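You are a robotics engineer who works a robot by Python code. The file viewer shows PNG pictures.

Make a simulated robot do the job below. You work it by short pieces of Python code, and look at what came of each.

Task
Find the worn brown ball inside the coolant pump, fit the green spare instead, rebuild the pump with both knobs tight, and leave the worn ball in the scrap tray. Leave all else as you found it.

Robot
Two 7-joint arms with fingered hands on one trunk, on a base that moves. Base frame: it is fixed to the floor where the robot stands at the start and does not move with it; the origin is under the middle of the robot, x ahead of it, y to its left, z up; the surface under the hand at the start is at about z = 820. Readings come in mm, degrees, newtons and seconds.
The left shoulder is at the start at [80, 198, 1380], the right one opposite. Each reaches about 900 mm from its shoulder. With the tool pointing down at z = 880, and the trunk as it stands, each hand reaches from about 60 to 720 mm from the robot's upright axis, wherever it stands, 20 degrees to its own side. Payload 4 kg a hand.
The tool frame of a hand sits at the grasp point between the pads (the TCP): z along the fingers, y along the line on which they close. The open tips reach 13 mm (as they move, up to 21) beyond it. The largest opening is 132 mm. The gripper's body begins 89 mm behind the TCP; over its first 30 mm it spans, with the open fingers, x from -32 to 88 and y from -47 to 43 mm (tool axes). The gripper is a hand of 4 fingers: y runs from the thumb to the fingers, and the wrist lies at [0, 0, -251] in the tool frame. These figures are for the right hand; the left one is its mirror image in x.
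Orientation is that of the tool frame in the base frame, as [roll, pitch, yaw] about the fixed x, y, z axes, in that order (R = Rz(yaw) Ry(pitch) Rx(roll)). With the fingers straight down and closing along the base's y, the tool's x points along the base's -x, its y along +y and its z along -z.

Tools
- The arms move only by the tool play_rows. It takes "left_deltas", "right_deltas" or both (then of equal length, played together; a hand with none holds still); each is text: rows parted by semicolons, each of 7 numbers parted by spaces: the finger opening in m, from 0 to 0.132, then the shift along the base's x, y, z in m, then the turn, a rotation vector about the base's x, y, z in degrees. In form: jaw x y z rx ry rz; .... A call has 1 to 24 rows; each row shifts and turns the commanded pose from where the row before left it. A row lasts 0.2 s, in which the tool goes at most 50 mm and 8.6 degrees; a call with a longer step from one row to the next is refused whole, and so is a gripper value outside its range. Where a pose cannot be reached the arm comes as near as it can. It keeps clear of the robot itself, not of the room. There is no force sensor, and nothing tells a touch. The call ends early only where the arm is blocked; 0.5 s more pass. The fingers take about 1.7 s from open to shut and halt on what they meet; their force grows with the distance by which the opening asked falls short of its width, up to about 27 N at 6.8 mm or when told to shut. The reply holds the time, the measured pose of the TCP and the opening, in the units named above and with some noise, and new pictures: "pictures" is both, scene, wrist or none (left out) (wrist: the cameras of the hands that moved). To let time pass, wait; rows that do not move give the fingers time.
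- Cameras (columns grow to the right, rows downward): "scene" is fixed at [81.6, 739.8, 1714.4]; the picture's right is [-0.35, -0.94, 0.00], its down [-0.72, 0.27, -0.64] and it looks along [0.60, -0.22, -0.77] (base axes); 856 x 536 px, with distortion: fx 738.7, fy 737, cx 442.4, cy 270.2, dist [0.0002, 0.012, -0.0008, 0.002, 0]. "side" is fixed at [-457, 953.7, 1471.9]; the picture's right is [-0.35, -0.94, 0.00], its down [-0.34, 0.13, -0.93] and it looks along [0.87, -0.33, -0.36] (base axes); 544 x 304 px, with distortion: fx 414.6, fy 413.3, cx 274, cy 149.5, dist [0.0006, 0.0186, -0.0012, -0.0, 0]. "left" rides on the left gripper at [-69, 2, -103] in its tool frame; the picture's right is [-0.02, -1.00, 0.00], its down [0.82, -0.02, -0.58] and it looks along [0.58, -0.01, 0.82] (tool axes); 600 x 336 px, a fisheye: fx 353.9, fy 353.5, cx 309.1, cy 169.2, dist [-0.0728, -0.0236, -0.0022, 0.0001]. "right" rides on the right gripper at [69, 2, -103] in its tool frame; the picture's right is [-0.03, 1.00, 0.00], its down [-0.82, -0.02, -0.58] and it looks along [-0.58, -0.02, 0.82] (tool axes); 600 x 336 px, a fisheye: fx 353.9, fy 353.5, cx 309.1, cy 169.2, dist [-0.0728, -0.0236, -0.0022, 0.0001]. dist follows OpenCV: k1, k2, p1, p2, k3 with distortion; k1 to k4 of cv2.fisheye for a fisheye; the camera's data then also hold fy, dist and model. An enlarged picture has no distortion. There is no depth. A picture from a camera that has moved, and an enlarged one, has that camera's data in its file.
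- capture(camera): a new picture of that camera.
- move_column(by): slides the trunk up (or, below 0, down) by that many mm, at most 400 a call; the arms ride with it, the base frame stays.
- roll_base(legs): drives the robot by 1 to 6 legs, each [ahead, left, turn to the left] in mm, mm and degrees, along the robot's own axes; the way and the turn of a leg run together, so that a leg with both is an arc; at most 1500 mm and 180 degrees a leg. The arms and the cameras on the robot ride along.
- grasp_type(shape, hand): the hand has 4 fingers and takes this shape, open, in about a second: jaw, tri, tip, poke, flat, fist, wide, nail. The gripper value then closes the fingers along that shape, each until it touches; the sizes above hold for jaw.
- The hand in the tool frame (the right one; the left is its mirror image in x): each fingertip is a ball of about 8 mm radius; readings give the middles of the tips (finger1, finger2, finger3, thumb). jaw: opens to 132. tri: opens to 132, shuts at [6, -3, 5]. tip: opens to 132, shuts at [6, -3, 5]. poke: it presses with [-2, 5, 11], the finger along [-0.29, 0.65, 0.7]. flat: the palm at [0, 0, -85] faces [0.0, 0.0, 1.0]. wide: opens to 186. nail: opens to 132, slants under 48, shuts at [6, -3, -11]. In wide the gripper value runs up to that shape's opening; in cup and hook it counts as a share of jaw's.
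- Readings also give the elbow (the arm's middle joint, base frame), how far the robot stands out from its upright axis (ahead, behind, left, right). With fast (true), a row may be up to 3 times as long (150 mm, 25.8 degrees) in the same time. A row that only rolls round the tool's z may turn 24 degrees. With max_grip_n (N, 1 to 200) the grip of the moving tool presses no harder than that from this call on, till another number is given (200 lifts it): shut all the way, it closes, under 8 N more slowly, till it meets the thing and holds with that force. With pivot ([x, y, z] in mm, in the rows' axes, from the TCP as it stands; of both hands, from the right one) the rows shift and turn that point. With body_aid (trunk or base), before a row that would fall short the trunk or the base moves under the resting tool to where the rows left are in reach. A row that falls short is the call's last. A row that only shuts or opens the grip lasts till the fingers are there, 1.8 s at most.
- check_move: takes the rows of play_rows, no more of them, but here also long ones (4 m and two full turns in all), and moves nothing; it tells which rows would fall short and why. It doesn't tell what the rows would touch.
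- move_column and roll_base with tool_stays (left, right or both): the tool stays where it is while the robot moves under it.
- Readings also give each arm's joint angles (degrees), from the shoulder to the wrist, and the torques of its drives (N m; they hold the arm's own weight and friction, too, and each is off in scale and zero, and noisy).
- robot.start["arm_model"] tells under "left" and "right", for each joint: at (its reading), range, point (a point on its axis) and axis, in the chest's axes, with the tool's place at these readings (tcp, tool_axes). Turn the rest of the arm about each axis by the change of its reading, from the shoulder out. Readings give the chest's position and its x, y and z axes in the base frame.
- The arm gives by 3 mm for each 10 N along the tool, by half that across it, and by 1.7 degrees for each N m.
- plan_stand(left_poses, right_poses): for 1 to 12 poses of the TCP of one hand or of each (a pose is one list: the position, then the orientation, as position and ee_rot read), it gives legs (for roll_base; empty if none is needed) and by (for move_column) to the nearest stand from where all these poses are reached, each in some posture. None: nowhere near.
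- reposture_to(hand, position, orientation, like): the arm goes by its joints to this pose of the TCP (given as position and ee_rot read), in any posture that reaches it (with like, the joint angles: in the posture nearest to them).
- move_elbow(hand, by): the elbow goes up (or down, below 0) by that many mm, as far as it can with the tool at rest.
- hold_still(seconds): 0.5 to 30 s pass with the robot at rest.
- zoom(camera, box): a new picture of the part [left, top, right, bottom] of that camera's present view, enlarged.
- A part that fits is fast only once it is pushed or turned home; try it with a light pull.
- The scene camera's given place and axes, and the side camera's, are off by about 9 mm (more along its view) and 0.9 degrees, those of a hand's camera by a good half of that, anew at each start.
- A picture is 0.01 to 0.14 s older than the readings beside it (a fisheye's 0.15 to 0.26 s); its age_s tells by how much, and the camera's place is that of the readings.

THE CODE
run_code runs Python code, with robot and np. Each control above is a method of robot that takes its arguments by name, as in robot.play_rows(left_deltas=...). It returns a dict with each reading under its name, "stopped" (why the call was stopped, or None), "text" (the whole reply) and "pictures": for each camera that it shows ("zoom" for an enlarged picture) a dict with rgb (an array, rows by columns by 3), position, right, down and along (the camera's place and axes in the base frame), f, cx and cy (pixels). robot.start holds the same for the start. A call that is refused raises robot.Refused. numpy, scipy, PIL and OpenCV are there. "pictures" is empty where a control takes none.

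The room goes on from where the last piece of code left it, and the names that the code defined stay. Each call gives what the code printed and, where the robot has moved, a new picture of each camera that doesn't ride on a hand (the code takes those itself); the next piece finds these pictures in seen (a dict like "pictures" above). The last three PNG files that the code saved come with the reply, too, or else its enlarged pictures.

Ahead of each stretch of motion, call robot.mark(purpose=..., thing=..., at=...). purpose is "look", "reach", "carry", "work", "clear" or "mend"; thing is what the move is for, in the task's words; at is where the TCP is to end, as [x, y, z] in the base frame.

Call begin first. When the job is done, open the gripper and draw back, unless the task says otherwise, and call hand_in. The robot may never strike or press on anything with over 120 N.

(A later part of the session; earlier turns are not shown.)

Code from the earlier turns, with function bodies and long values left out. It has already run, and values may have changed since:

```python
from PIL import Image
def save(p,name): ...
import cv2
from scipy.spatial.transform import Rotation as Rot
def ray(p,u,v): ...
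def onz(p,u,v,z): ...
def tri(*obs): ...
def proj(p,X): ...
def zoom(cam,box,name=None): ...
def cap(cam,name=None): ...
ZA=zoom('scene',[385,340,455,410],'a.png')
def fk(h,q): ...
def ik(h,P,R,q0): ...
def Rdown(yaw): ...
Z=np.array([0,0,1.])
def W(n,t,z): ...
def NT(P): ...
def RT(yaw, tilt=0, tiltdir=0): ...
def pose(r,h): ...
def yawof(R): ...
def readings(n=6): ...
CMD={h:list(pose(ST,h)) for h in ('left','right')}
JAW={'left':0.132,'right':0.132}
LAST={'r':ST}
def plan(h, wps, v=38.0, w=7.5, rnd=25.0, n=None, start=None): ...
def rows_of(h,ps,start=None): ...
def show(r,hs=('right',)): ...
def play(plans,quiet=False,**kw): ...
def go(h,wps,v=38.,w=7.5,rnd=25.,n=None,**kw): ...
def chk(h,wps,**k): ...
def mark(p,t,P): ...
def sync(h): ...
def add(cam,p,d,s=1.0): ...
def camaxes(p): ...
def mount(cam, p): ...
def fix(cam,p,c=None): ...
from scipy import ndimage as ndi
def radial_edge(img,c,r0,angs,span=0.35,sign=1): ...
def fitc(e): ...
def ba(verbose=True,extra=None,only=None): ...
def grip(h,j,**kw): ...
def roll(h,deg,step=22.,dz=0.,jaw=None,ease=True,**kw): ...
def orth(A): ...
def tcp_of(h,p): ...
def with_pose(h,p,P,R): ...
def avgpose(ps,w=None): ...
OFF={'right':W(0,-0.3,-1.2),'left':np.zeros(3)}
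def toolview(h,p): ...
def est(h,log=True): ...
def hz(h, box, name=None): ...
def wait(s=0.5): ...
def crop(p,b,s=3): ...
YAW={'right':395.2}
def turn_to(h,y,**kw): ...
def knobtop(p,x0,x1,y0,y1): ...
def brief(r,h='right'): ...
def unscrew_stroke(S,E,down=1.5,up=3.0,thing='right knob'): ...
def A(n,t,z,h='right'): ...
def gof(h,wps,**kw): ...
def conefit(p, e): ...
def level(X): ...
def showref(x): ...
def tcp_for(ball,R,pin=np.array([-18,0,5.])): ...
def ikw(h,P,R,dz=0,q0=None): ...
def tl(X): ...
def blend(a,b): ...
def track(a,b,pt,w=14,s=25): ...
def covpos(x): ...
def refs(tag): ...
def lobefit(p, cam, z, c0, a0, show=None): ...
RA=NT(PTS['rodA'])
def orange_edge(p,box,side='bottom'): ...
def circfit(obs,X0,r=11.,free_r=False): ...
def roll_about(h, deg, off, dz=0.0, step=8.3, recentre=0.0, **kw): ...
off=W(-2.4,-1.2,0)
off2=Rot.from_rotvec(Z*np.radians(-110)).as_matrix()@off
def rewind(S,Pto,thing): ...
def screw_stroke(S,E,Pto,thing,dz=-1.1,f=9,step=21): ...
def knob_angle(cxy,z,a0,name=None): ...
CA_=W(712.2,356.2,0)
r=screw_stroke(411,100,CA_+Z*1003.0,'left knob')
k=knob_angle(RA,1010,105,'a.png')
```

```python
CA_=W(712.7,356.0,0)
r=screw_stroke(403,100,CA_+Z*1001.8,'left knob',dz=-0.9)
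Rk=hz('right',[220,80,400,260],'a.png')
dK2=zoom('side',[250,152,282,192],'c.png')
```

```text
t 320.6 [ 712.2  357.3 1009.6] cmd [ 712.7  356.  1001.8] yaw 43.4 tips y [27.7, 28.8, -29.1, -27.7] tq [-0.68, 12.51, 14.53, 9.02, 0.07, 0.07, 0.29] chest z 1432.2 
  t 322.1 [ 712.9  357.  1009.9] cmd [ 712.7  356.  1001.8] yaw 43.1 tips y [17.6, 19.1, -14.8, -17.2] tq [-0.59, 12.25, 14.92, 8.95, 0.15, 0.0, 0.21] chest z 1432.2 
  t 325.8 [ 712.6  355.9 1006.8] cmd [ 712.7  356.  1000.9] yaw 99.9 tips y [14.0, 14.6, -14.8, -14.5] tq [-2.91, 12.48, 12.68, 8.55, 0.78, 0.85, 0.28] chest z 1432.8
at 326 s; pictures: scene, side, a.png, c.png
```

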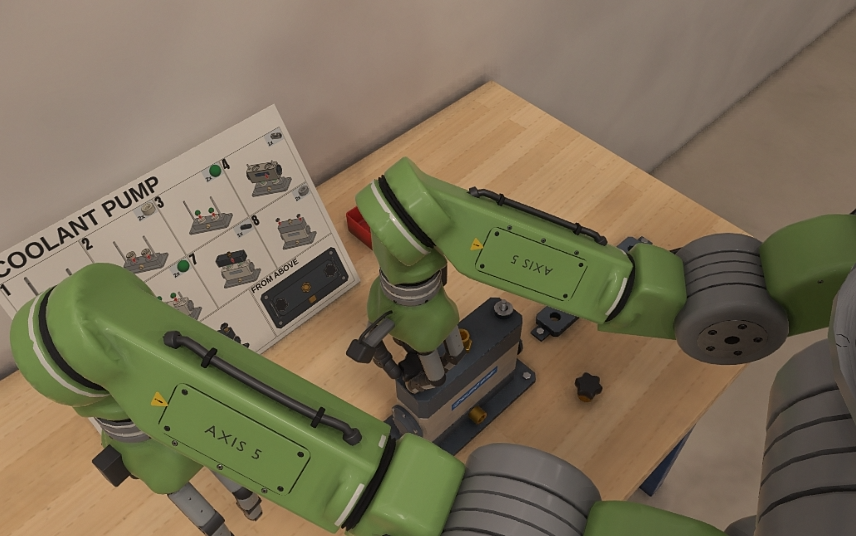

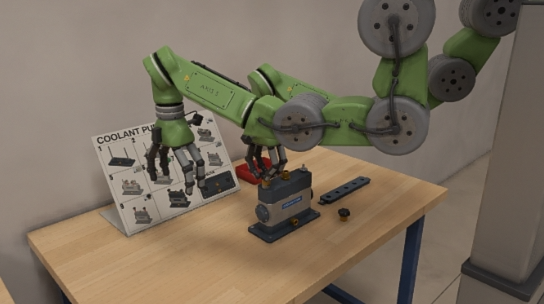

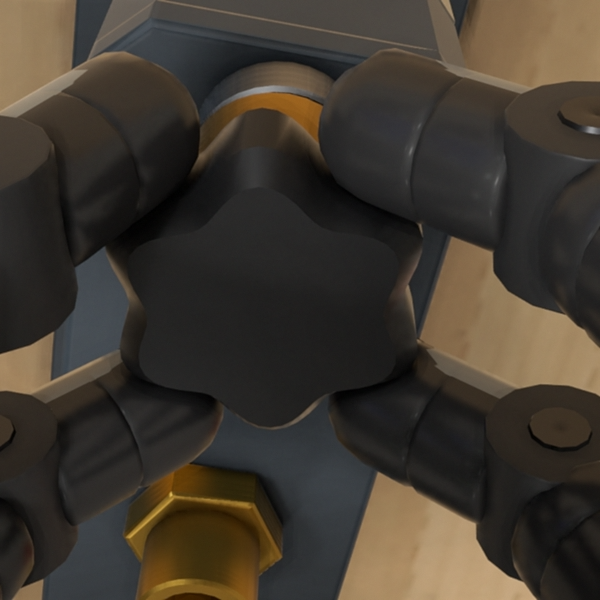

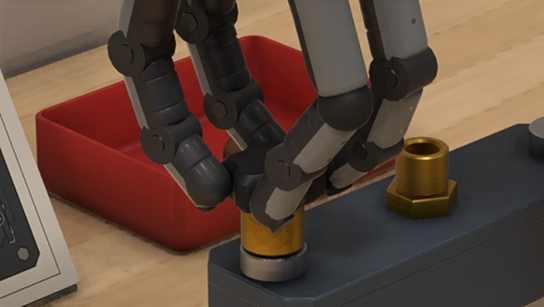

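```python
def knob_rel(zt=-2.0,name=None):
    # knob's top face in the tool frame: centre, and angle by which it stands anticlockwise (from above) of the hand
    p=zoom('right',[240,95,360,215]);q=fix('right',toolview('right',p))
    g=ndi.gaussian_filter(p['rgb'].astype(float).mean(2),1.2)
    G=np.hypot(ndi.sobel(g,0),ndi.sobel(g,1));G=np.minimum(G,np.percentile(G,85));G=ndi.gaussian_filter(G,1.5)
    th=np.radians(np.arange(0,360,3.))
    def pts(x):
        r=(14.3+1.6*np.cos(6*(th+np.radians(x[2]))))*(1.01+0.02*np.tanh(x[3]))
        return proj(q,np.stack([x[0]+r*np.cos(th),x[1]+r*np.sin(th),0*th+zt],1))
    def cost(x):
        u=pts(x);return -ndi.map_coordinates(G,[u[:,1],u[:,0]],order=1).mean()
    from scipy.optimize import minimize
    grid=sorted(((cost([a,b,c,0]),a,b,c) for a in np.arange(-4,4.1,.8) for b in np.arange(-3.2,3.3,.8) for c in range(-30,30,4)))[:4]
    best=min((minimize(cost,[*g_[1:],0],method='Nelder-Mead',options={'initial_simplex':np.array([*g_[1:],0])+np.vstack([np.zeros(4),np.diag([.4,.4,2,.5])]),'xatol':.02,'fatol':.002}) for g_ in grid),key=lambda s:s.fun)
    im=np.clip((p['rgb']/255.)**.6*255,0,255).astype(np.uint8).copy()
    for u,v in pts(best.x): cv2.circle(im,(int(round(u)),int(round(v))),1,(255,0,0),-1)
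    if name: Image.fromarray(im).save(name)
    return best.x[:3],im
CA_=W(713.0,355.8,0)
rewind(402,CA_+Z*1000.3,'left knob')
brief(grip('right',0.0,max_grip_n=12,quiet=True))
mark('work','left knob',CMD['right'][0]+OFF['right'])
r=turn_to('right',282,step=20,dz=-0.3,quiet=True);brief(r);k,im=knob_rel();print(k);ims=[im]
for i in range(6):
    if r['right_joint torques'][6]>0.5 or k[2]>14: break
    r=turn_to('right',YAW['right']-24,step=12,ease=False,quiet=True);brief(r);k,im=knob_rel();print(k);ims.append(im)
Image.fromarray(np.hstack(ims[-2:])).save('a.png')
sK=zoom('scene',[385,340,455,410],'b.png');dK2=zoom('side',[250,152,282,192],'c.png')
```

```text
t 330.3 [ 712.5  357.4 1007.8] cmd [ 713.   355.8 1000.3] yaw 42.3 tips y [28.0, 27.9, -28.2, -28.3] tq [-1.12, 11.72, 15.21, 9.5, 0.14, -0.06, 0.23] chest z 1432.7 
  t 331.6 [ 712.3  357.5 1007.8] cmd [ 713.   355.8 1000.3] yaw 42.0 tips y [18.5, 17.6, -15.1, -16.6] tq [-0.72, 12.46, 14.57, 8.59, 0.11, -0.04, 0.31] chest z 1432.7 
  t 333.5 [ 713.   356.9 1005.6] cmd [ 713.   355.8 1000. ] yaw 281.9 tips y [15.2, 14.5, -13.2, -13.3] tq [-2.07, 13.48, 15.93, 9.26, 0.41, 0.58, 0.19] chest z 1433.7 
[-1.  -0.2 -1.4]
  t 334.3 [ 712.9  356.9 1005.5] cmd [ 713.   355.8 1000. ] yaw 258.0 tips y [14.5, 14.5, -13.2, -13.3] tq [-1.99, 12.37, 15.81, 9.51, 0.6, 0.93, 0.26] chest z 1433.7 
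[-0.9 -0.4 -1.5]
  t 335.1 [ 713.   356.9 1005.4] cmd [ 713.   355.8 1000. ] yaw 234.2 tips y [14.5, 14.5, -13.2, -13.3] tq [-2.3, 13.9, 15.38, 9.29, 0.69, 0.74, 0.34] chest z 1433.7 
[-0.9 -0.5 -1.6]
  t 336.0 [ 713.2  356.8 1005.3] cmd [ 713.   355.8 1000. ] yaw 210.0 tips y [14.5, 14.5, -13.2, -13.3] tq [-2.57, 13.68, 14.96, 8.76, 0.71, 0.89, 0.37] chest z 1433.7 
[-1.  -0.5 -1.6]
  t 336.7 [ 713.2  356.7 1005.2] cmd [ 713.   355.8 1000. ] yaw 186.0 tips y [14.5, 14.5, -13.2, -13.3] tq [-2.35, 13.51, 14.45, 9.73, 0.81, 0.9, 0.31] chest z 1433.7 
[-0.9 -0.5 -1.5]
  t 337.5 [ 713.3  356.5 1005.1] cmd [ 713.   355.8 1000. ] yaw 162.2 tips y [14.5, 14.5, -13.2, -13.3] tq [-2.5, 13.56, 14.63, 9.63, 0.77, 0.94, 0.28] chest z 1434.8 
[-1.  -0.6 -1.5]
  t 338.3 [ 713.9  356.6 1006.3] cmd [ 713.   355.8 1000. ] yaw 138.2 tips y [14.5, 14.5, -13.2, -13.3] tq [-2.35, 13.77, 14.53, 9.23, 0.72, 0.77, 0.18] chest z 1432.8 
[-1.  -0.4 -1.5]
at 338 s; pictures: scene, side, a.png, b.png, c.png
```

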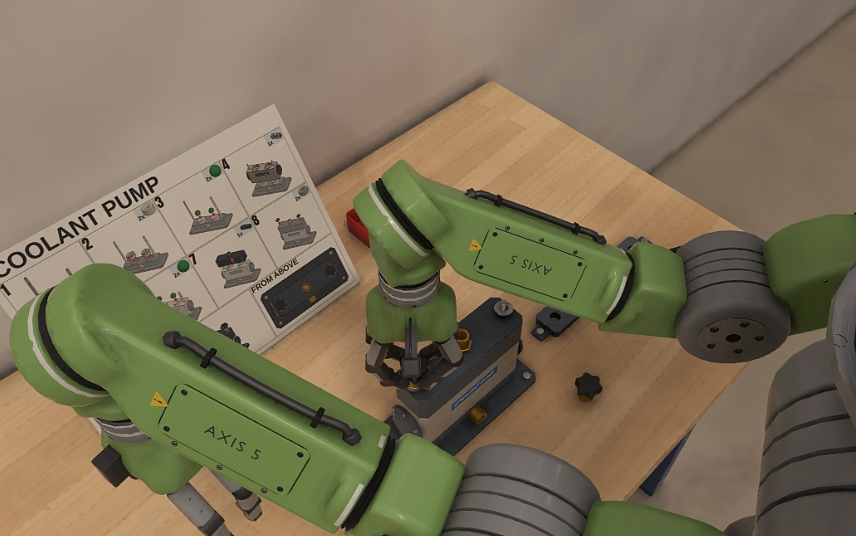

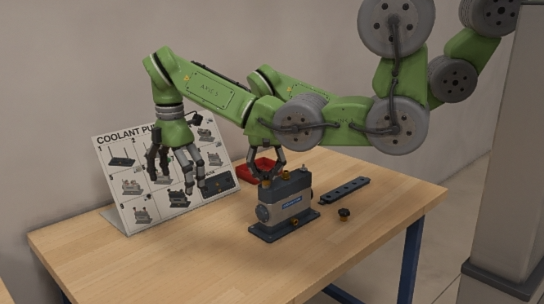

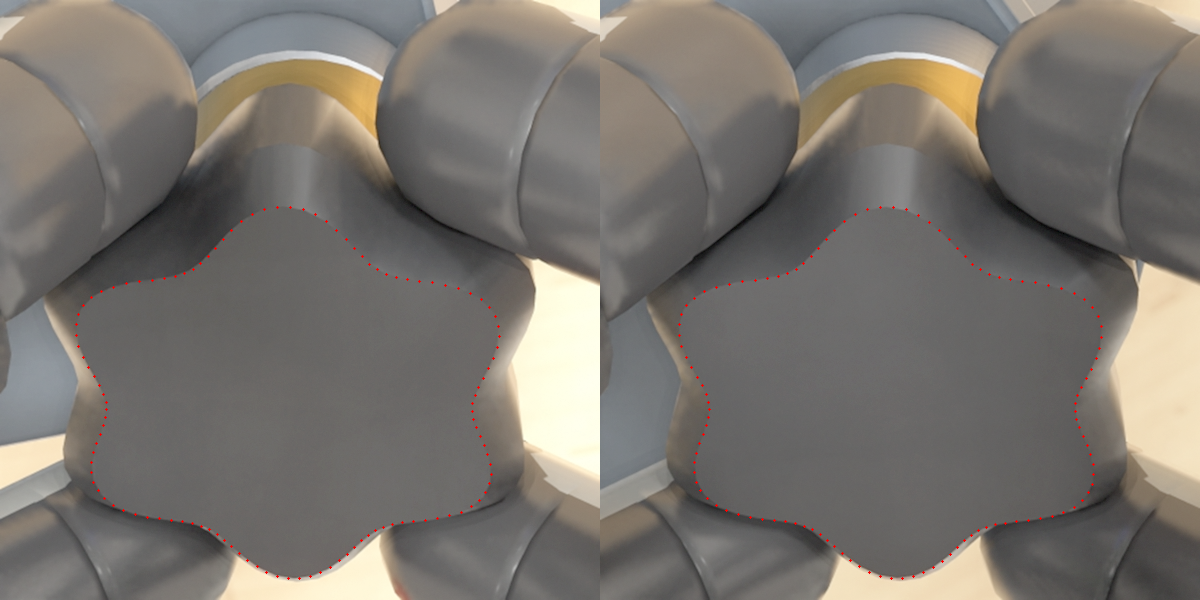

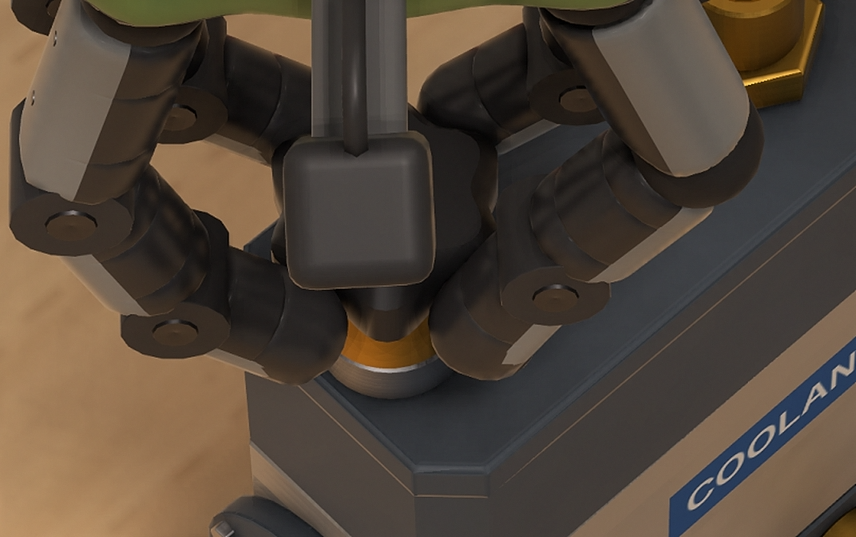

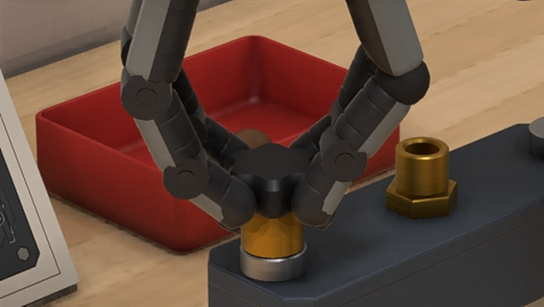

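```python
import inspect
print(YAW, NT(CMD['right'][0]) if isinstance(CMD['right'],(tuple,list)) else CMD['right'], JAW)
p=zoom('scene',[385,340,455,410],'a.png')
```

```text
{'right': 138} [ 713.   355.8 1000. ] {'left': 0.1, 'right': 0.0}
at 338 s; pictures: a.png
```

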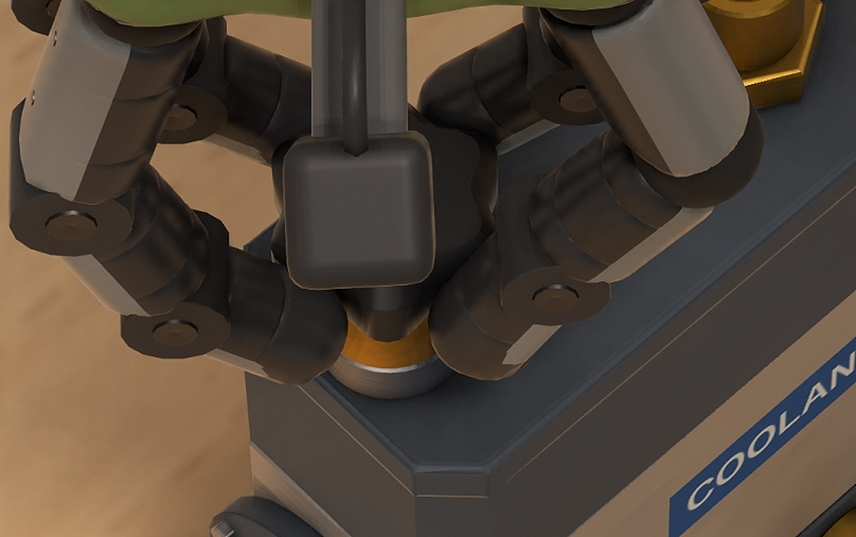

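```python
mark('work','left knob',CMD['right'][0]+OFF['right'])
r=turn_to('right',112,step=10,quiet=True);brief(r);print(r['right_joint angles'] if 'right_joint angles' in r else [k for k in r])
print(knob_rel()[0])
p=zoom('scene',[385,340,455,410],'a.png')
```

```text
  t 339.3 [ 713.5  356.5 1006.3] cmd [ 713.   355.8 1000. ] yaw 112.2 tips y [14.5, 14.5, -13.2, -13.4] tq [-3.71, 14.49, 14.63, 9.67, 1.23, 1.06, 0.29] chest z 1432.8 
[-39.0, 25.0, 16.6, 70.1, 121.5, 145.7, 138.6]
[-1.  -0.2 -1.5]
at 339 s; pictures: scene, side, a.png
```

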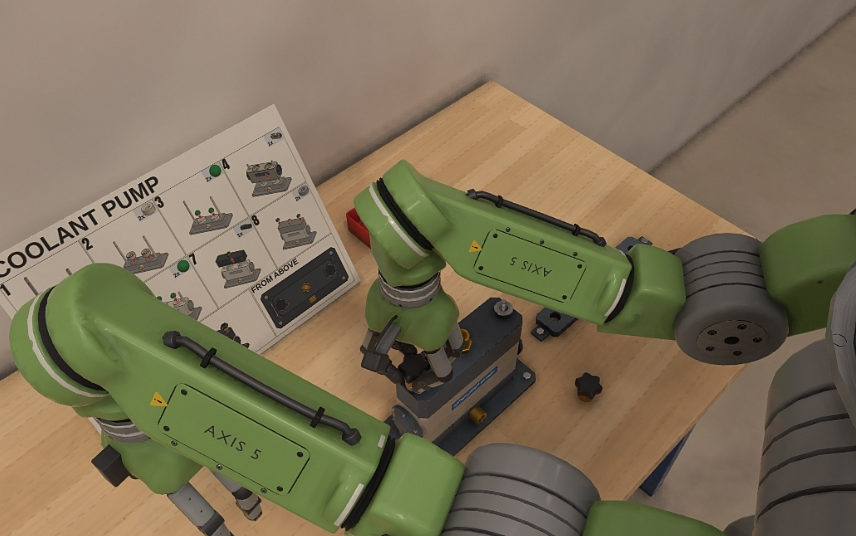

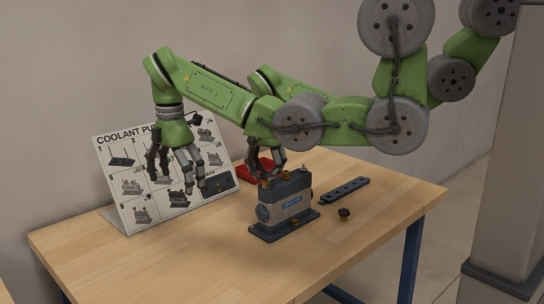

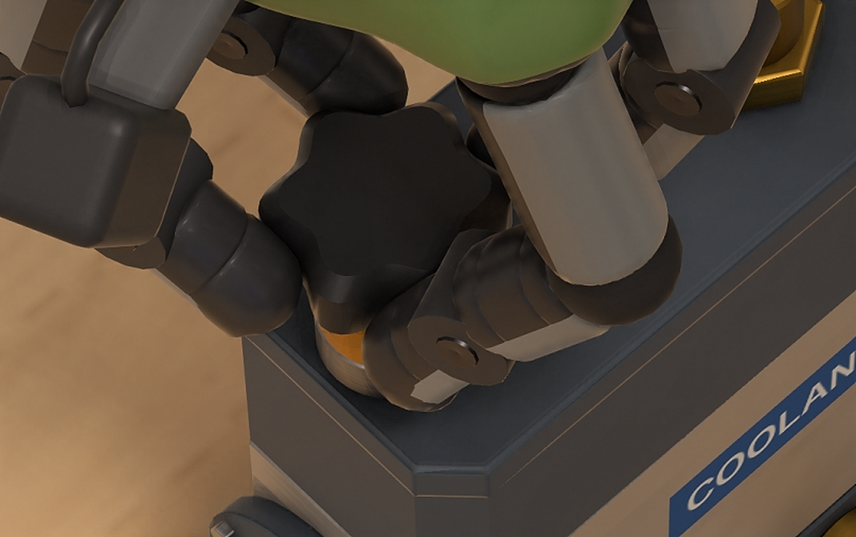

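```python
print(type(ZA), ZA.keys() if isinstance(ZA,dict) else None)
Image.fromarray(ZA['rgb']).save('za.png')
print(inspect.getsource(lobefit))
print(ZA['f'],ZA['cx'],ZA['cy'],p['f'],p['cx'],p['cy'])
b=(0.5*ZA['rgb']+0.5*p['rgb']).astype(np.uint8) if ZA['rgb'].shape==p['rgb'].shape else ZA['rgb']
Image.fromarray(b).save('zb.png')
```

```text
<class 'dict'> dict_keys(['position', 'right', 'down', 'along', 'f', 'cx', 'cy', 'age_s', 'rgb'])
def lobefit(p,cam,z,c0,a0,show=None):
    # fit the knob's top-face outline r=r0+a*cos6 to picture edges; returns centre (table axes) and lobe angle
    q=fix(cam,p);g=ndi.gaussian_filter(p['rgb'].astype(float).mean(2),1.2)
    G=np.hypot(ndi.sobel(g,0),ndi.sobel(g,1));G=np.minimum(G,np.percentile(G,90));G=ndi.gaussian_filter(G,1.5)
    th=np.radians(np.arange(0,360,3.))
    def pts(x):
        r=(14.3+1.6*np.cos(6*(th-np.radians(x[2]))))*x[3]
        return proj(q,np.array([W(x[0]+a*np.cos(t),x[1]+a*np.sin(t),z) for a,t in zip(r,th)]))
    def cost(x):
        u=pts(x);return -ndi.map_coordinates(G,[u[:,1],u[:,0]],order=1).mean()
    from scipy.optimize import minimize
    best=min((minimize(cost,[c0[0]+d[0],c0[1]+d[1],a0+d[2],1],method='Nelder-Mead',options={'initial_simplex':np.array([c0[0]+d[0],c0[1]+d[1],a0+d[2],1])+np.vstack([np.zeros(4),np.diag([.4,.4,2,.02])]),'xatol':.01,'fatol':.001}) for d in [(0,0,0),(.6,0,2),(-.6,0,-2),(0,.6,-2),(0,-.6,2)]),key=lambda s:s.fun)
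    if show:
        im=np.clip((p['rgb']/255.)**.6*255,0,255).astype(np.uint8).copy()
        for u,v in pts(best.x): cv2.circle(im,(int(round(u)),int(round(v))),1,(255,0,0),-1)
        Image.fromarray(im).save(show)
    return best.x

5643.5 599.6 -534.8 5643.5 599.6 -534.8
at 339 s; pictures: za.png, zb.png
```

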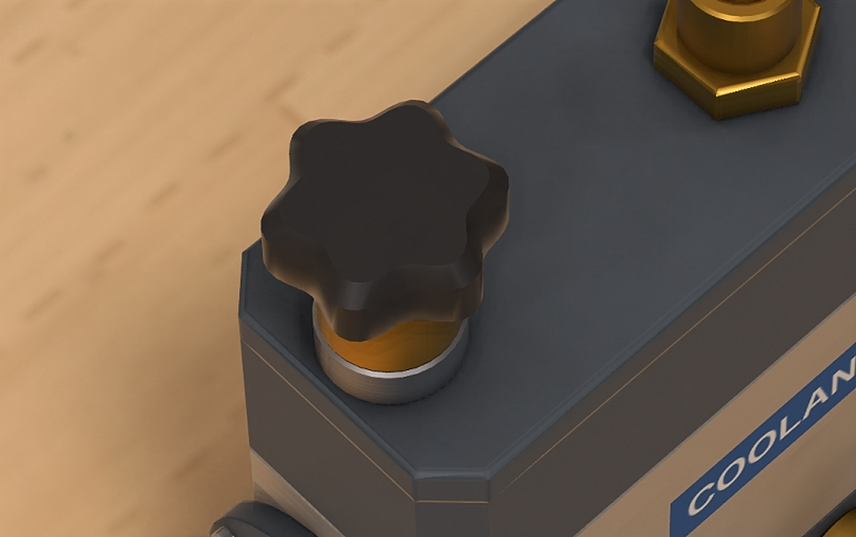

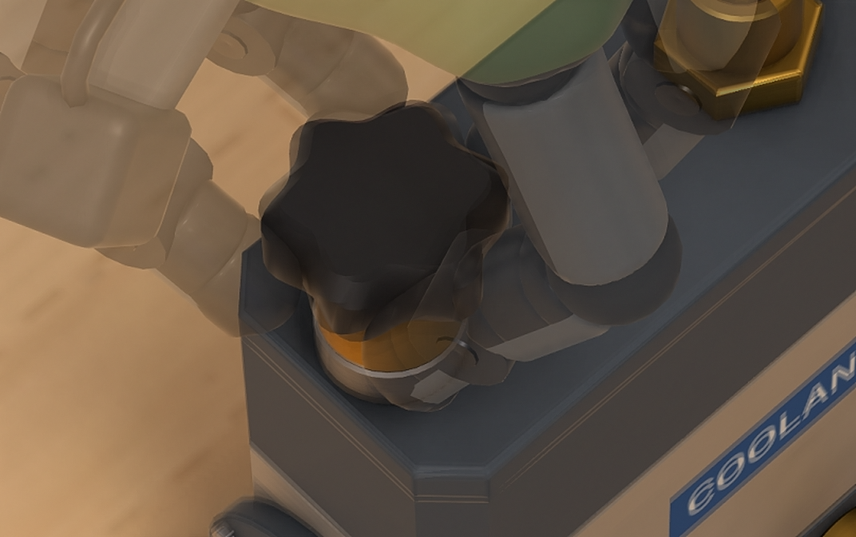

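```python
r=turn_to('right',90,step=12,quiet=True);brief(r);print(r['right_joint angles'])
k=knob_rel()[0];print(k)
tq=r['right_joint torques'][6]
if tq<0.45 and abs(k[2])<5:
    Pto=CMD['right'][0].copy()
    rewind(390,Pto,'left knob')
    print(knob_rel()[0])
    brief(grip('right',0.0,max_grip_n=12,quiet=True))
    print(knob_rel()[0])
p=zoom('scene',[385,340,455,410],'a.png')
```

```text
t 340.3 [ 713.3  356.4 1006.3] cmd [ 713.   355.8 1000. ] yaw 90.1 tips y [14.5, 14.5, -13.2, -13.4] tq [-2.24, 14.8, 14.78, 10.56, 0.63, 0.75, 0.24] chest z 1432.8 
[-38.9, 26.2, 13.7, 72.3, 120.6, 146.9, 159.7]
[-0.9  0.  -1.3]
  t 345.0 [ 712.4  357.2 1006. ] cmd [ 713.   355.8 1000. ] yaw 30.4 tips y [28.1, 28.8, -28.1, -28.0] tq [-0.72, 12.36, 15.56, 9.24, 0.15, -0.05, 0.24] chest z 1432.5 
[ 0.4  1.1 -1.3]
  t 346.5 [ 713.4  356.3 1006.5] cmd [ 713.   355.8 1000. ] yaw 30.2 tips y [16.6, 16.3, -14.2, -15.3] tq [-1.05, 12.26, 15.69, 9.81, 0.36, 0.07, 0.29] chest z 1432.5 
[ 0.3  1.3 -1.8]
at 346 s; pictures: scene, side, a.png
```

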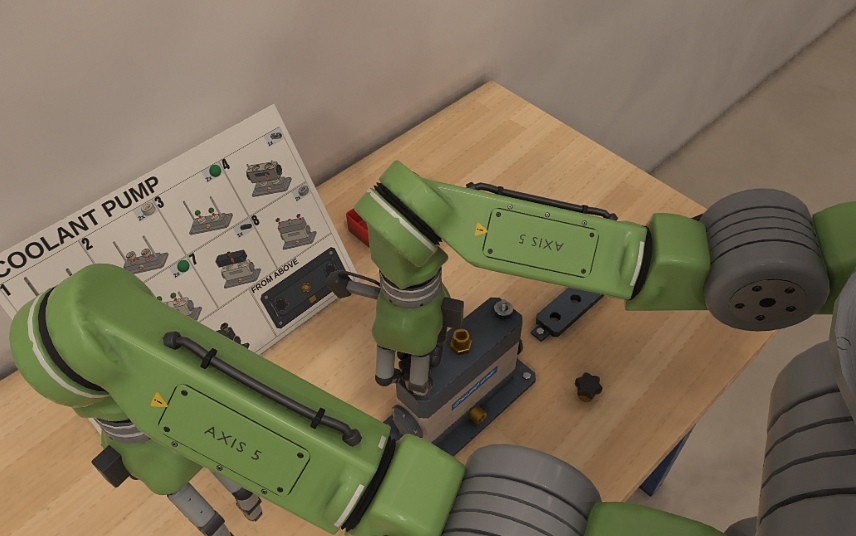

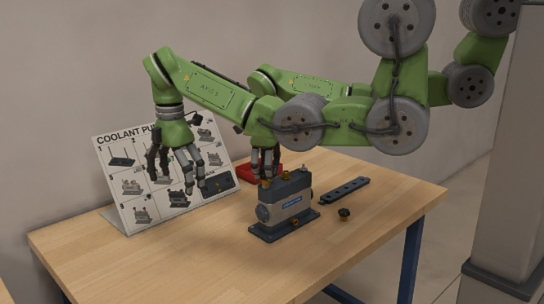

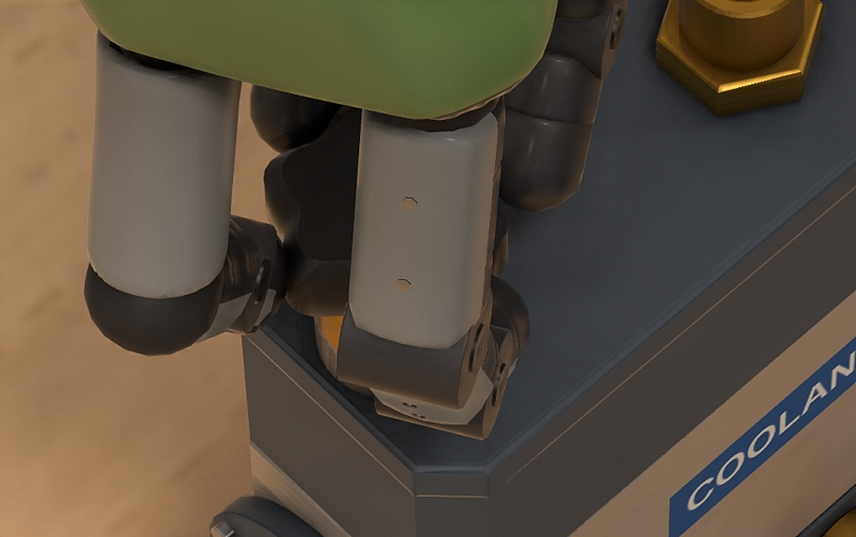

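```python
mark('work','left knob',CMD['right'][0]+OFF['right'])
for y in [350,310,270,230,190,150,110]:
    r=turn_to('right',y,step=20,ease=False,quiet=True);brief(r)
    k=knob_rel()[0];print(k)
    if r['right_joint torques'][6]>0.45 or abs(k[2]+1.5)>3.0 or r['stopped']: break
p=zoom('scene',[385,340,455,410],'a.png')
```

```text
t 347.4 [ 713.8  356.2 1006.1] cmd [ 713.   355.8 1000. ] yaw 349.8 tips y [15.1, 15.2, -12.9, -12.9] tq [-0.93, 13.58, 16.31, 10.1, 0.04, 0.16, 0.31] chest z 1432.5 
[-0.5  0.1 -0.2]
  t 348.2 [ 714.   356.6 1006. ] cmd [ 713.   355.8 1000. ] yaw 309.8 tips y [15.1, 14.0, -12.9, -12.8] tq [-2.2, 13.9, 16.27, 9.34, 0.39, 0.39, 0.32] chest z 1432.7 
[-0.4  0.   0.1]
  t 348.9 [ 714.   356.6 1005.9] cmd [ 713.   355.8 1000. ] yaw 270.0 tips y [13.8, 14.0, -12.9, -12.8] tq [-2.4, 13.32, 15.71, 9.25, 0.59, 0.79, 0.26] chest z 1432.7 
[-0.4 -0.2 -0.2]
  t 349.7 [ 714.1  356.5 1005.8] cmd [ 713.   355.8 1000. ] yaw 230.0 tips y [13.8, 14.0, -12.9, -13.9] tq [-2.67, 14.11, 15.61, 9.81, 0.76, 0.71, 0.35] chest z 1432.7 
[-0.3 -0.5 -0.3]
  t 350.6 [ 713.4  357.  1004.2] cmd [ 713.   355.8 1000. ] yaw 190.4 tips y [8.4, 10.3, -9.3, -10.7] tq [-0.85, 14.01, 15.73, 10.42, 0.36, 0.8, 0.47] chest z 1432.5 
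[-0.6 -1.6  0.2]
at 351 s; pictures: scene, side, a.png
```

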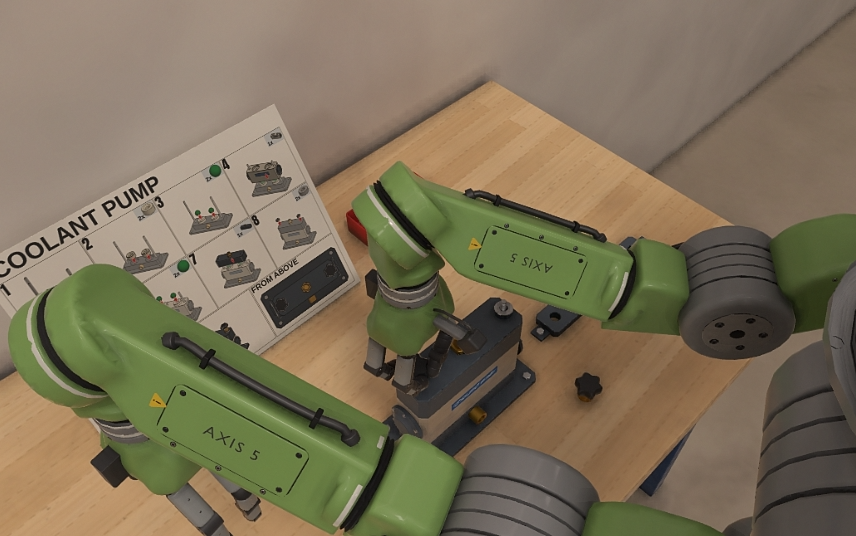

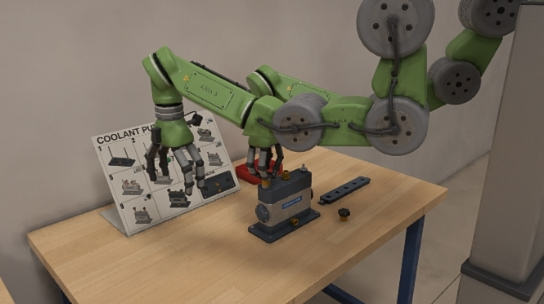

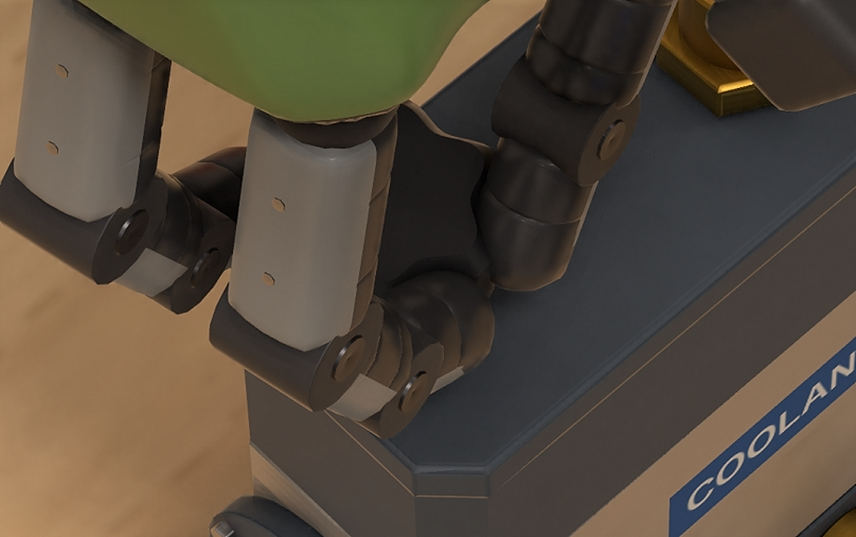

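```python
k,im=knob_rel(name='k.png');print(k)
hz('right',[200,60,420,280],'h.png')
print(LAST['r']['right_fingertips'],LAST['r']['right_joint angles'])
zoom('side',[245,150,290,195],'s.png');
```

```text
[-0.6 -1.6  0.2]
[[18.6, 8.4, 2.7], [-17.8, 10.3, 2.0], [-18.2, -9.3, 3.5], [20.5, -10.7, 2.7]] [-39.0, 20.2, 27.9, 61.3, 125.2, 141.0, 64.1]
at 351 s; pictures: k.png, h.png, s.png
```

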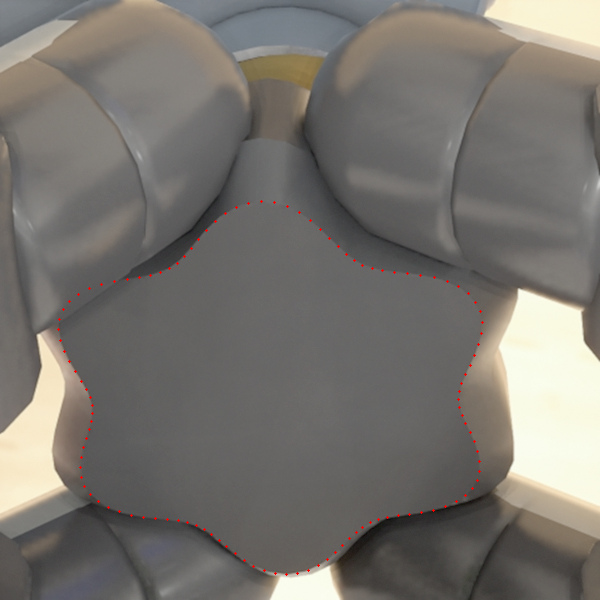

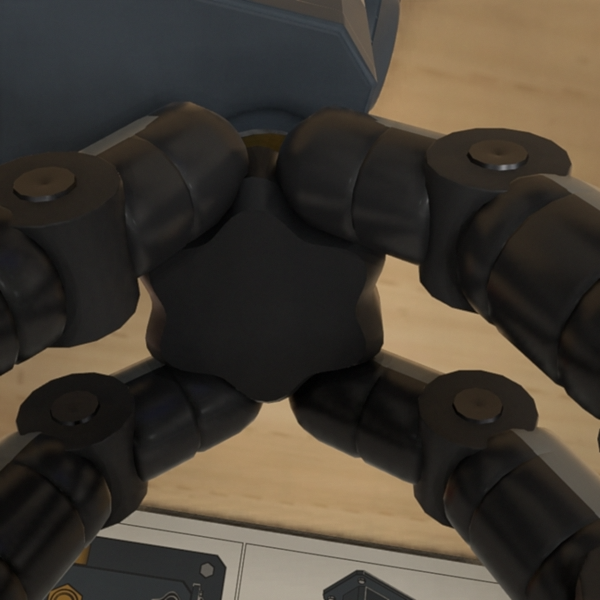

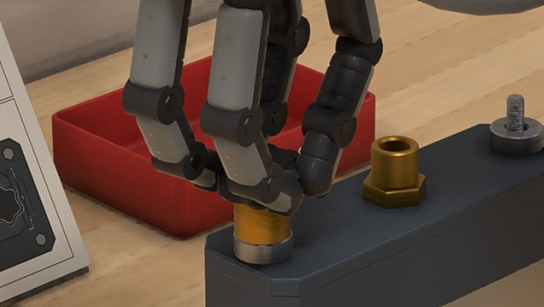

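```python
for y in [180,170,160]:
    r=turn_to('right',y,step=10,ease=False,quiet=True);brief(r)
    k=knob_rel(name='k.png')[0];print(k,r['right_fingertips'])
    if r['right_joint torques'][6]>0.9 or abs(k[2])>5.0 or r['stopped']: break
hz('right',[200,60,420,280],'h.png');
```

```text
t 351.3 [ 713.5  356.9 1004.2] cmd [ 713.   355.8 1000. ] yaw 179.9 tips y [8.4, 10.3, -9.3, -9.2] tq [-1.77, 13.6, 15.56, 10.54, 0.55, 1.12, 0.49] chest z 1432.6 
[-0.5 -1.5  1.2] [[18.6, 8.4, 2.7], [-17.8, 10.3, 2.0], [-18.2, -9.3, 3.5], [20.2, -9.2, 2.1]]
  t 351.8 [ 713.8  356.7 1004.2] cmd [ 713.   355.8 1000. ] yaw 170.3 tips y [8.4, 10.3, -9.3, -9.2] tq [-2.17, 14.53, 15.7, 10.32, 0.46, 1.1, 0.45] chest z 1432.6 
[-0.5 -1.4  1.5] [[18.6, 8.4, 2.7], [-17.8, 10.3, 2.0], [-18.2, -9.3, 3.5], [20.2, -9.2, 2.1]]
  t 352.3 [ 713.4  356.  1004.7] cmd [ 713.   355.8 1000. ] yaw 160.3 tips y [8.4, 10.3, -7.7, -9.2] tq [-1.94, 14.27, 15.56, 10.61, 0.68, 1.34, 0.48] chest z 1432.6 
[-0.6 -1.3  1.8] [[18.6, 8.4, 2.7], [-17.8, 10.3, 2.0], [-18.4, -7.7, 4.2], [20.2, -9.2, 2.1]]
at 352 s; pictures: scene, side, k.png, h.png
```

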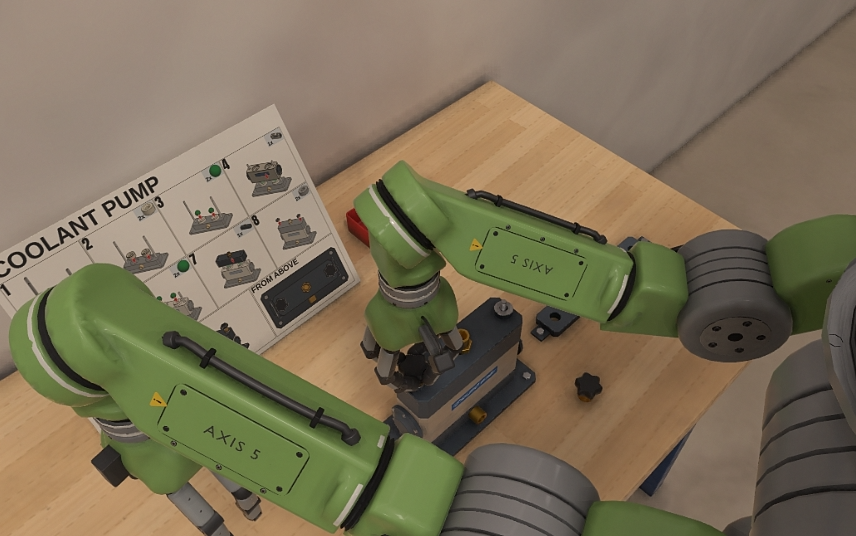

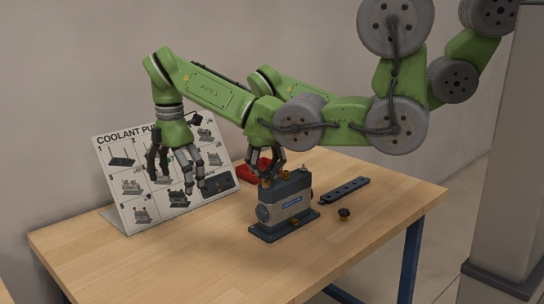

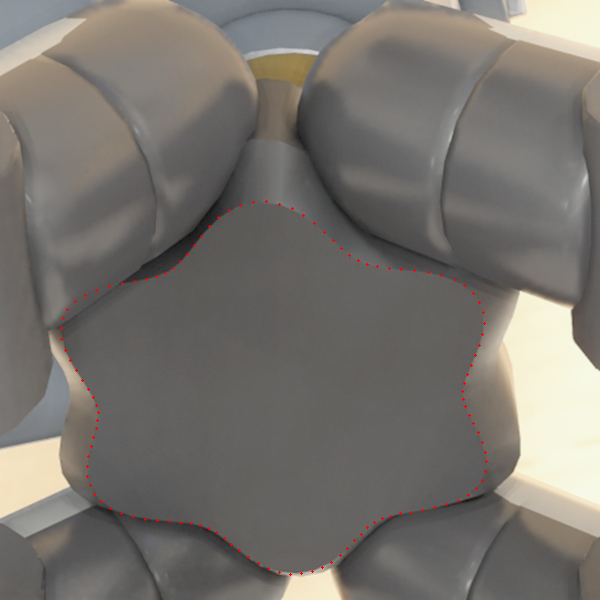

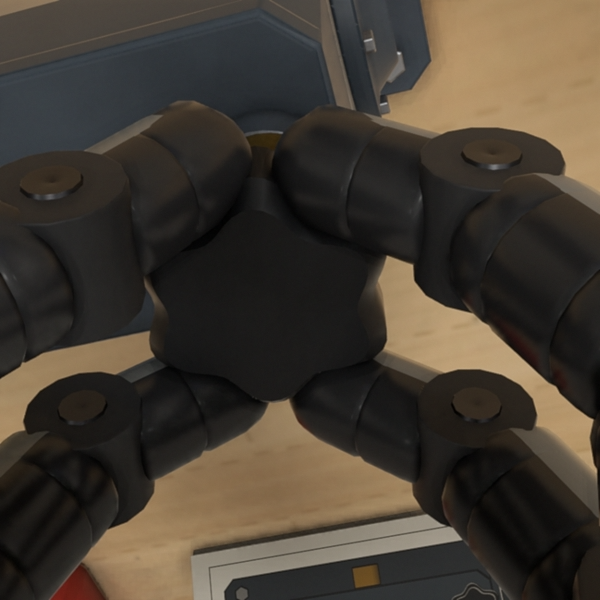

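```python
for y in [145,130,118,106]:
    r=turn_to('right',y,step=8,ease=False,quiet=True);brief(r)
    k=knob_rel(name='k.png')[0];print(k,r['right_fingertips'])
    if r['right_joint torques'][6]>0.9 or abs(k[2])>5.0 or r['stopped']: break
p=zoom('scene',[385,340,455,410],'a.png')
```

```text
t 353.1 [ 713.9  356.4 1004.1] cmd [ 713.   355.8 1000. ] yaw 145.4 tips y [9.7, 8.9, -7.3, -8.8] tq [-3.05, 15.56, 16.29, 10.8, 0.91, 1.36, 0.62] chest z 1433.6 
[-2.3 -0.7  1.9] [[18.2, 9.7, 4.3], [-17.8, 8.9, 2.8], [-17.9, -7.3, 3.5], [18.7, -8.8, 3.9]]
  t 353.9 [ 713.6  356.2 1004.2] cmd [ 713.   355.8 1000. ] yaw 130.8 tips y [9.7, 8.9, -7.3, -7.6] tq [-3.53, 14.99, 15.54, 10.41, 1.09, 1.41, 0.78] chest z 1433.6 
[-0.9 -0.4  5.2] [[18.2, 9.7, 4.3], [-17.8, 8.9, 2.8], [-17.5, -7.3, 5.0], [19.6, -7.6, 4.7]]
at 354 s; pictures: scene, side, k.png, a.png
```

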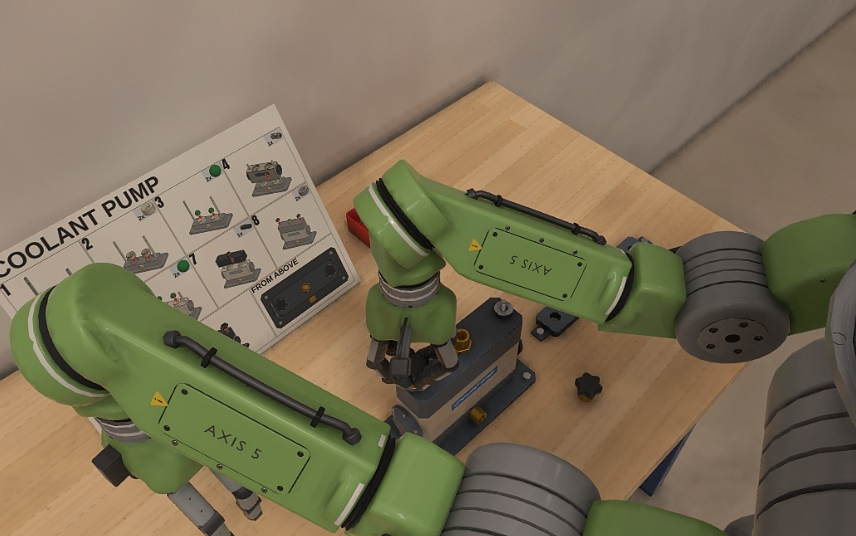

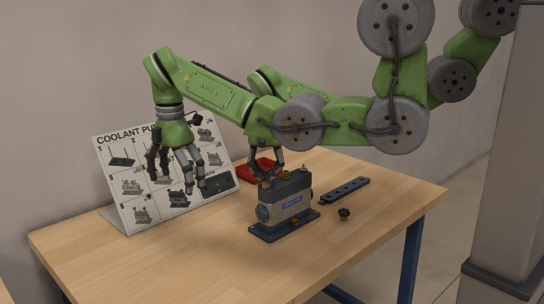

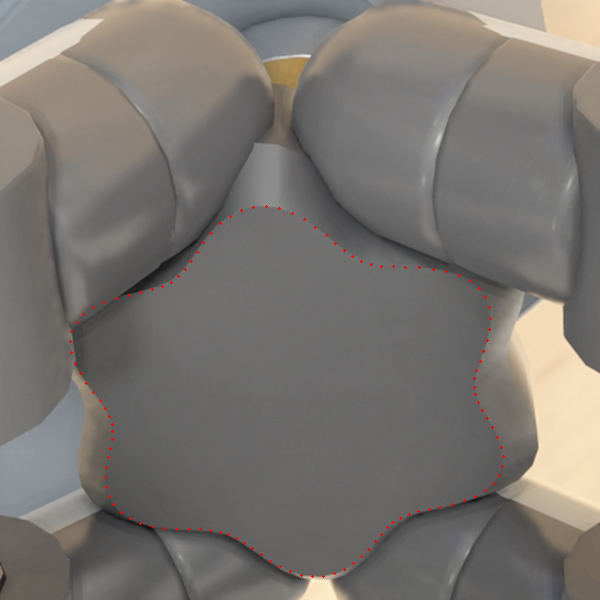

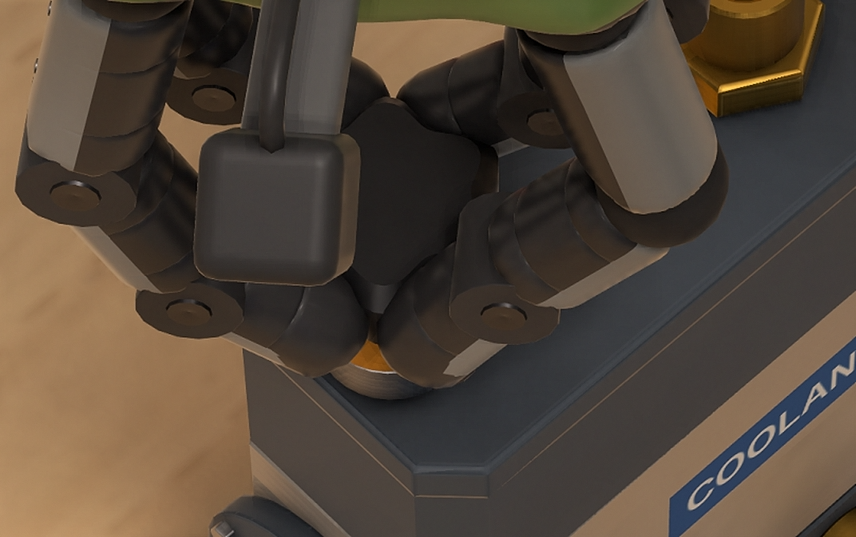

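```python
for y in [122,114]:
    r=turn_to('right',y,step=8,ease=False,quiet=True);brief(r)
    k=knob_rel(name='k.png')[0];print(k,'knob at',yawof(pose(r,'right')[1])+k[2],r['right_fingertips'])
    if r['right_joint torques'][6]>1.3 or abs(k[2])>11.0 or r['stopped']: break
p=zoom('scene',[385,340,455,410],'a.png')
```

```text
t 354.4 [ 713.5  356.2 1004.2] cmd [ 713.   355.8 1000. ] yaw 122.7 tips y [7.9, 8.9, -7.3, -7.6] tq [-3.62, 15.36, 15.83, 10.99, 1.08, 1.2, 0.8] chest z 1432.2 
[-0.9 -0.1  5.7] knob at 128.39435424980007 [[17.9, 7.9, 3.2], [-17.8, 8.9, 2.8], [-17.5, -7.3, 5.0], [19.6, -7.6, 4.7]]
  t 354.9 [ 713.4  356.2 1004.1] cmd [ 713.   355.8 1000. ] yaw 114.9 tips y [7.9, 8.9, -6.4, -7.6] tq [-2.16, 16.07, 16.16, 10.96, 0.79, 0.8, 0.9] chest z 1432.2 
[-1.   0.   6.1] knob at 120.95920027038696 [[17.9, 7.9, 3.2], [-17.8, 8.9, 2.8], [-17.8, -6.4, 3.9], [19.6, -7.6, 4.7]]
at 355 s; pictures: scene, side, k.png, a.png
```

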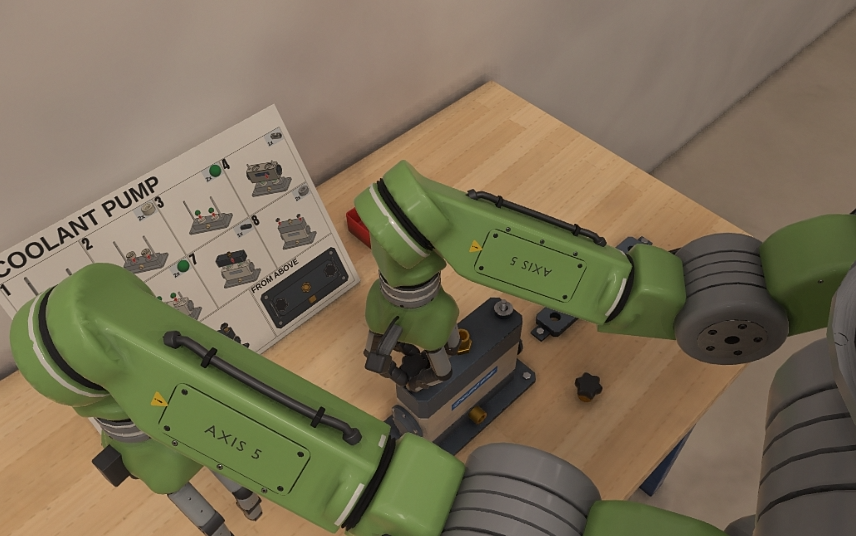

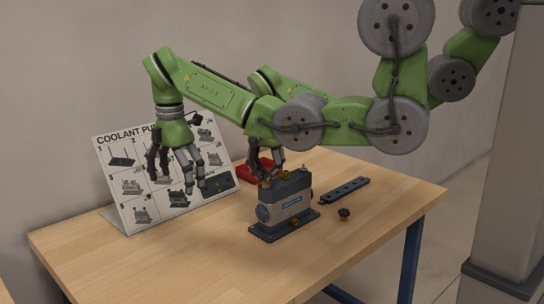

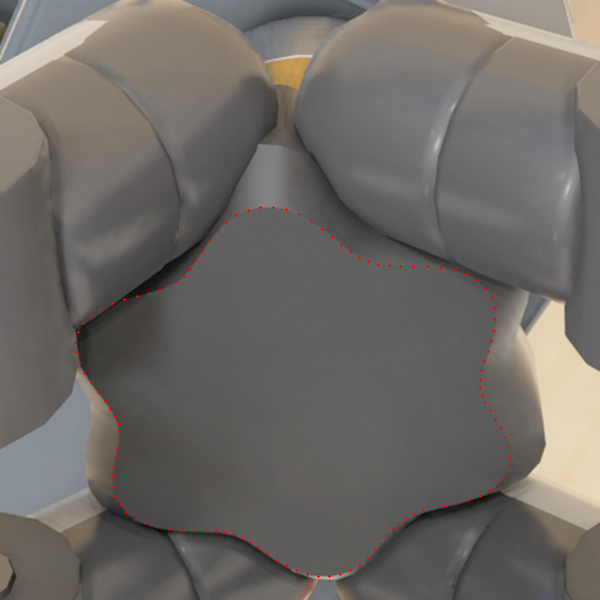

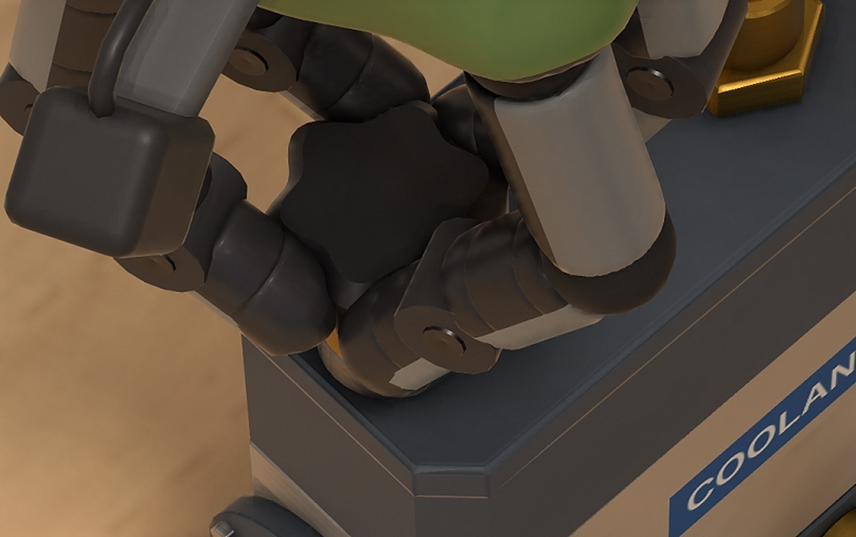

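```python
for y in [104,94]:
    r=turn_to('right',y,step=10,ease=False,quiet=True);brief(r)
    k=knob_rel(name='k.png')[0];print(k,'knob at',yawof(pose(r,'right')[1])+k[2],r['right_fingertips'],r['right_joint angles'])
    if r['right_joint torques'][6]>1.3 or abs(k[2])>11.0 or r['stopped']: break
p=zoom('scene',[385,340,455,410],'a.png')
```

```text
t 355.8 [ 712.7  354.4 1003. ] cmd [ 713.   355.8 1000. ] yaw 105.0 tips y [9.3, 8.8, -6.4, -8.0] tq [-2.24, 16.57, 17.16, 11.62, 0.63, 0.91, 1.0] chest z 1432.2 
[-1.   0.1  6.6] knob at 111.60082451406507 [[18.1, 9.3, 3.3], [-17.7, 8.8, 3.8], [-17.8, -6.4, 3.9], [19.1, -8.0, 2.9]] [-38.9, 25.4, 15.4, 71.1, 121.6, 145.7, 145.8]
  t 356.4 [ 712.8  354.4 1003. ] cmd [ 713.   355.8 1000. ] yaw 95.3 tips y [8.5, 8.8, -6.4, -8.6] tq [-1.76, 16.37, 16.48, 11.46, 0.64, 0.88, 1.06] chest z 1432.2 
[-0.9 -0.2  7.1] knob at 102.42544313709807 [[17.7, 8.5, 5.0], [-17.7, 8.8, 3.8], [-17.8, -6.4, 3.9], [19.8, -8.6, 4.4]] [-38.8, 25.9, 14.0, 72.2, 121.6, 145.9, 155.4]
at 356 s; pictures: scene, side, k.png, a.png
```

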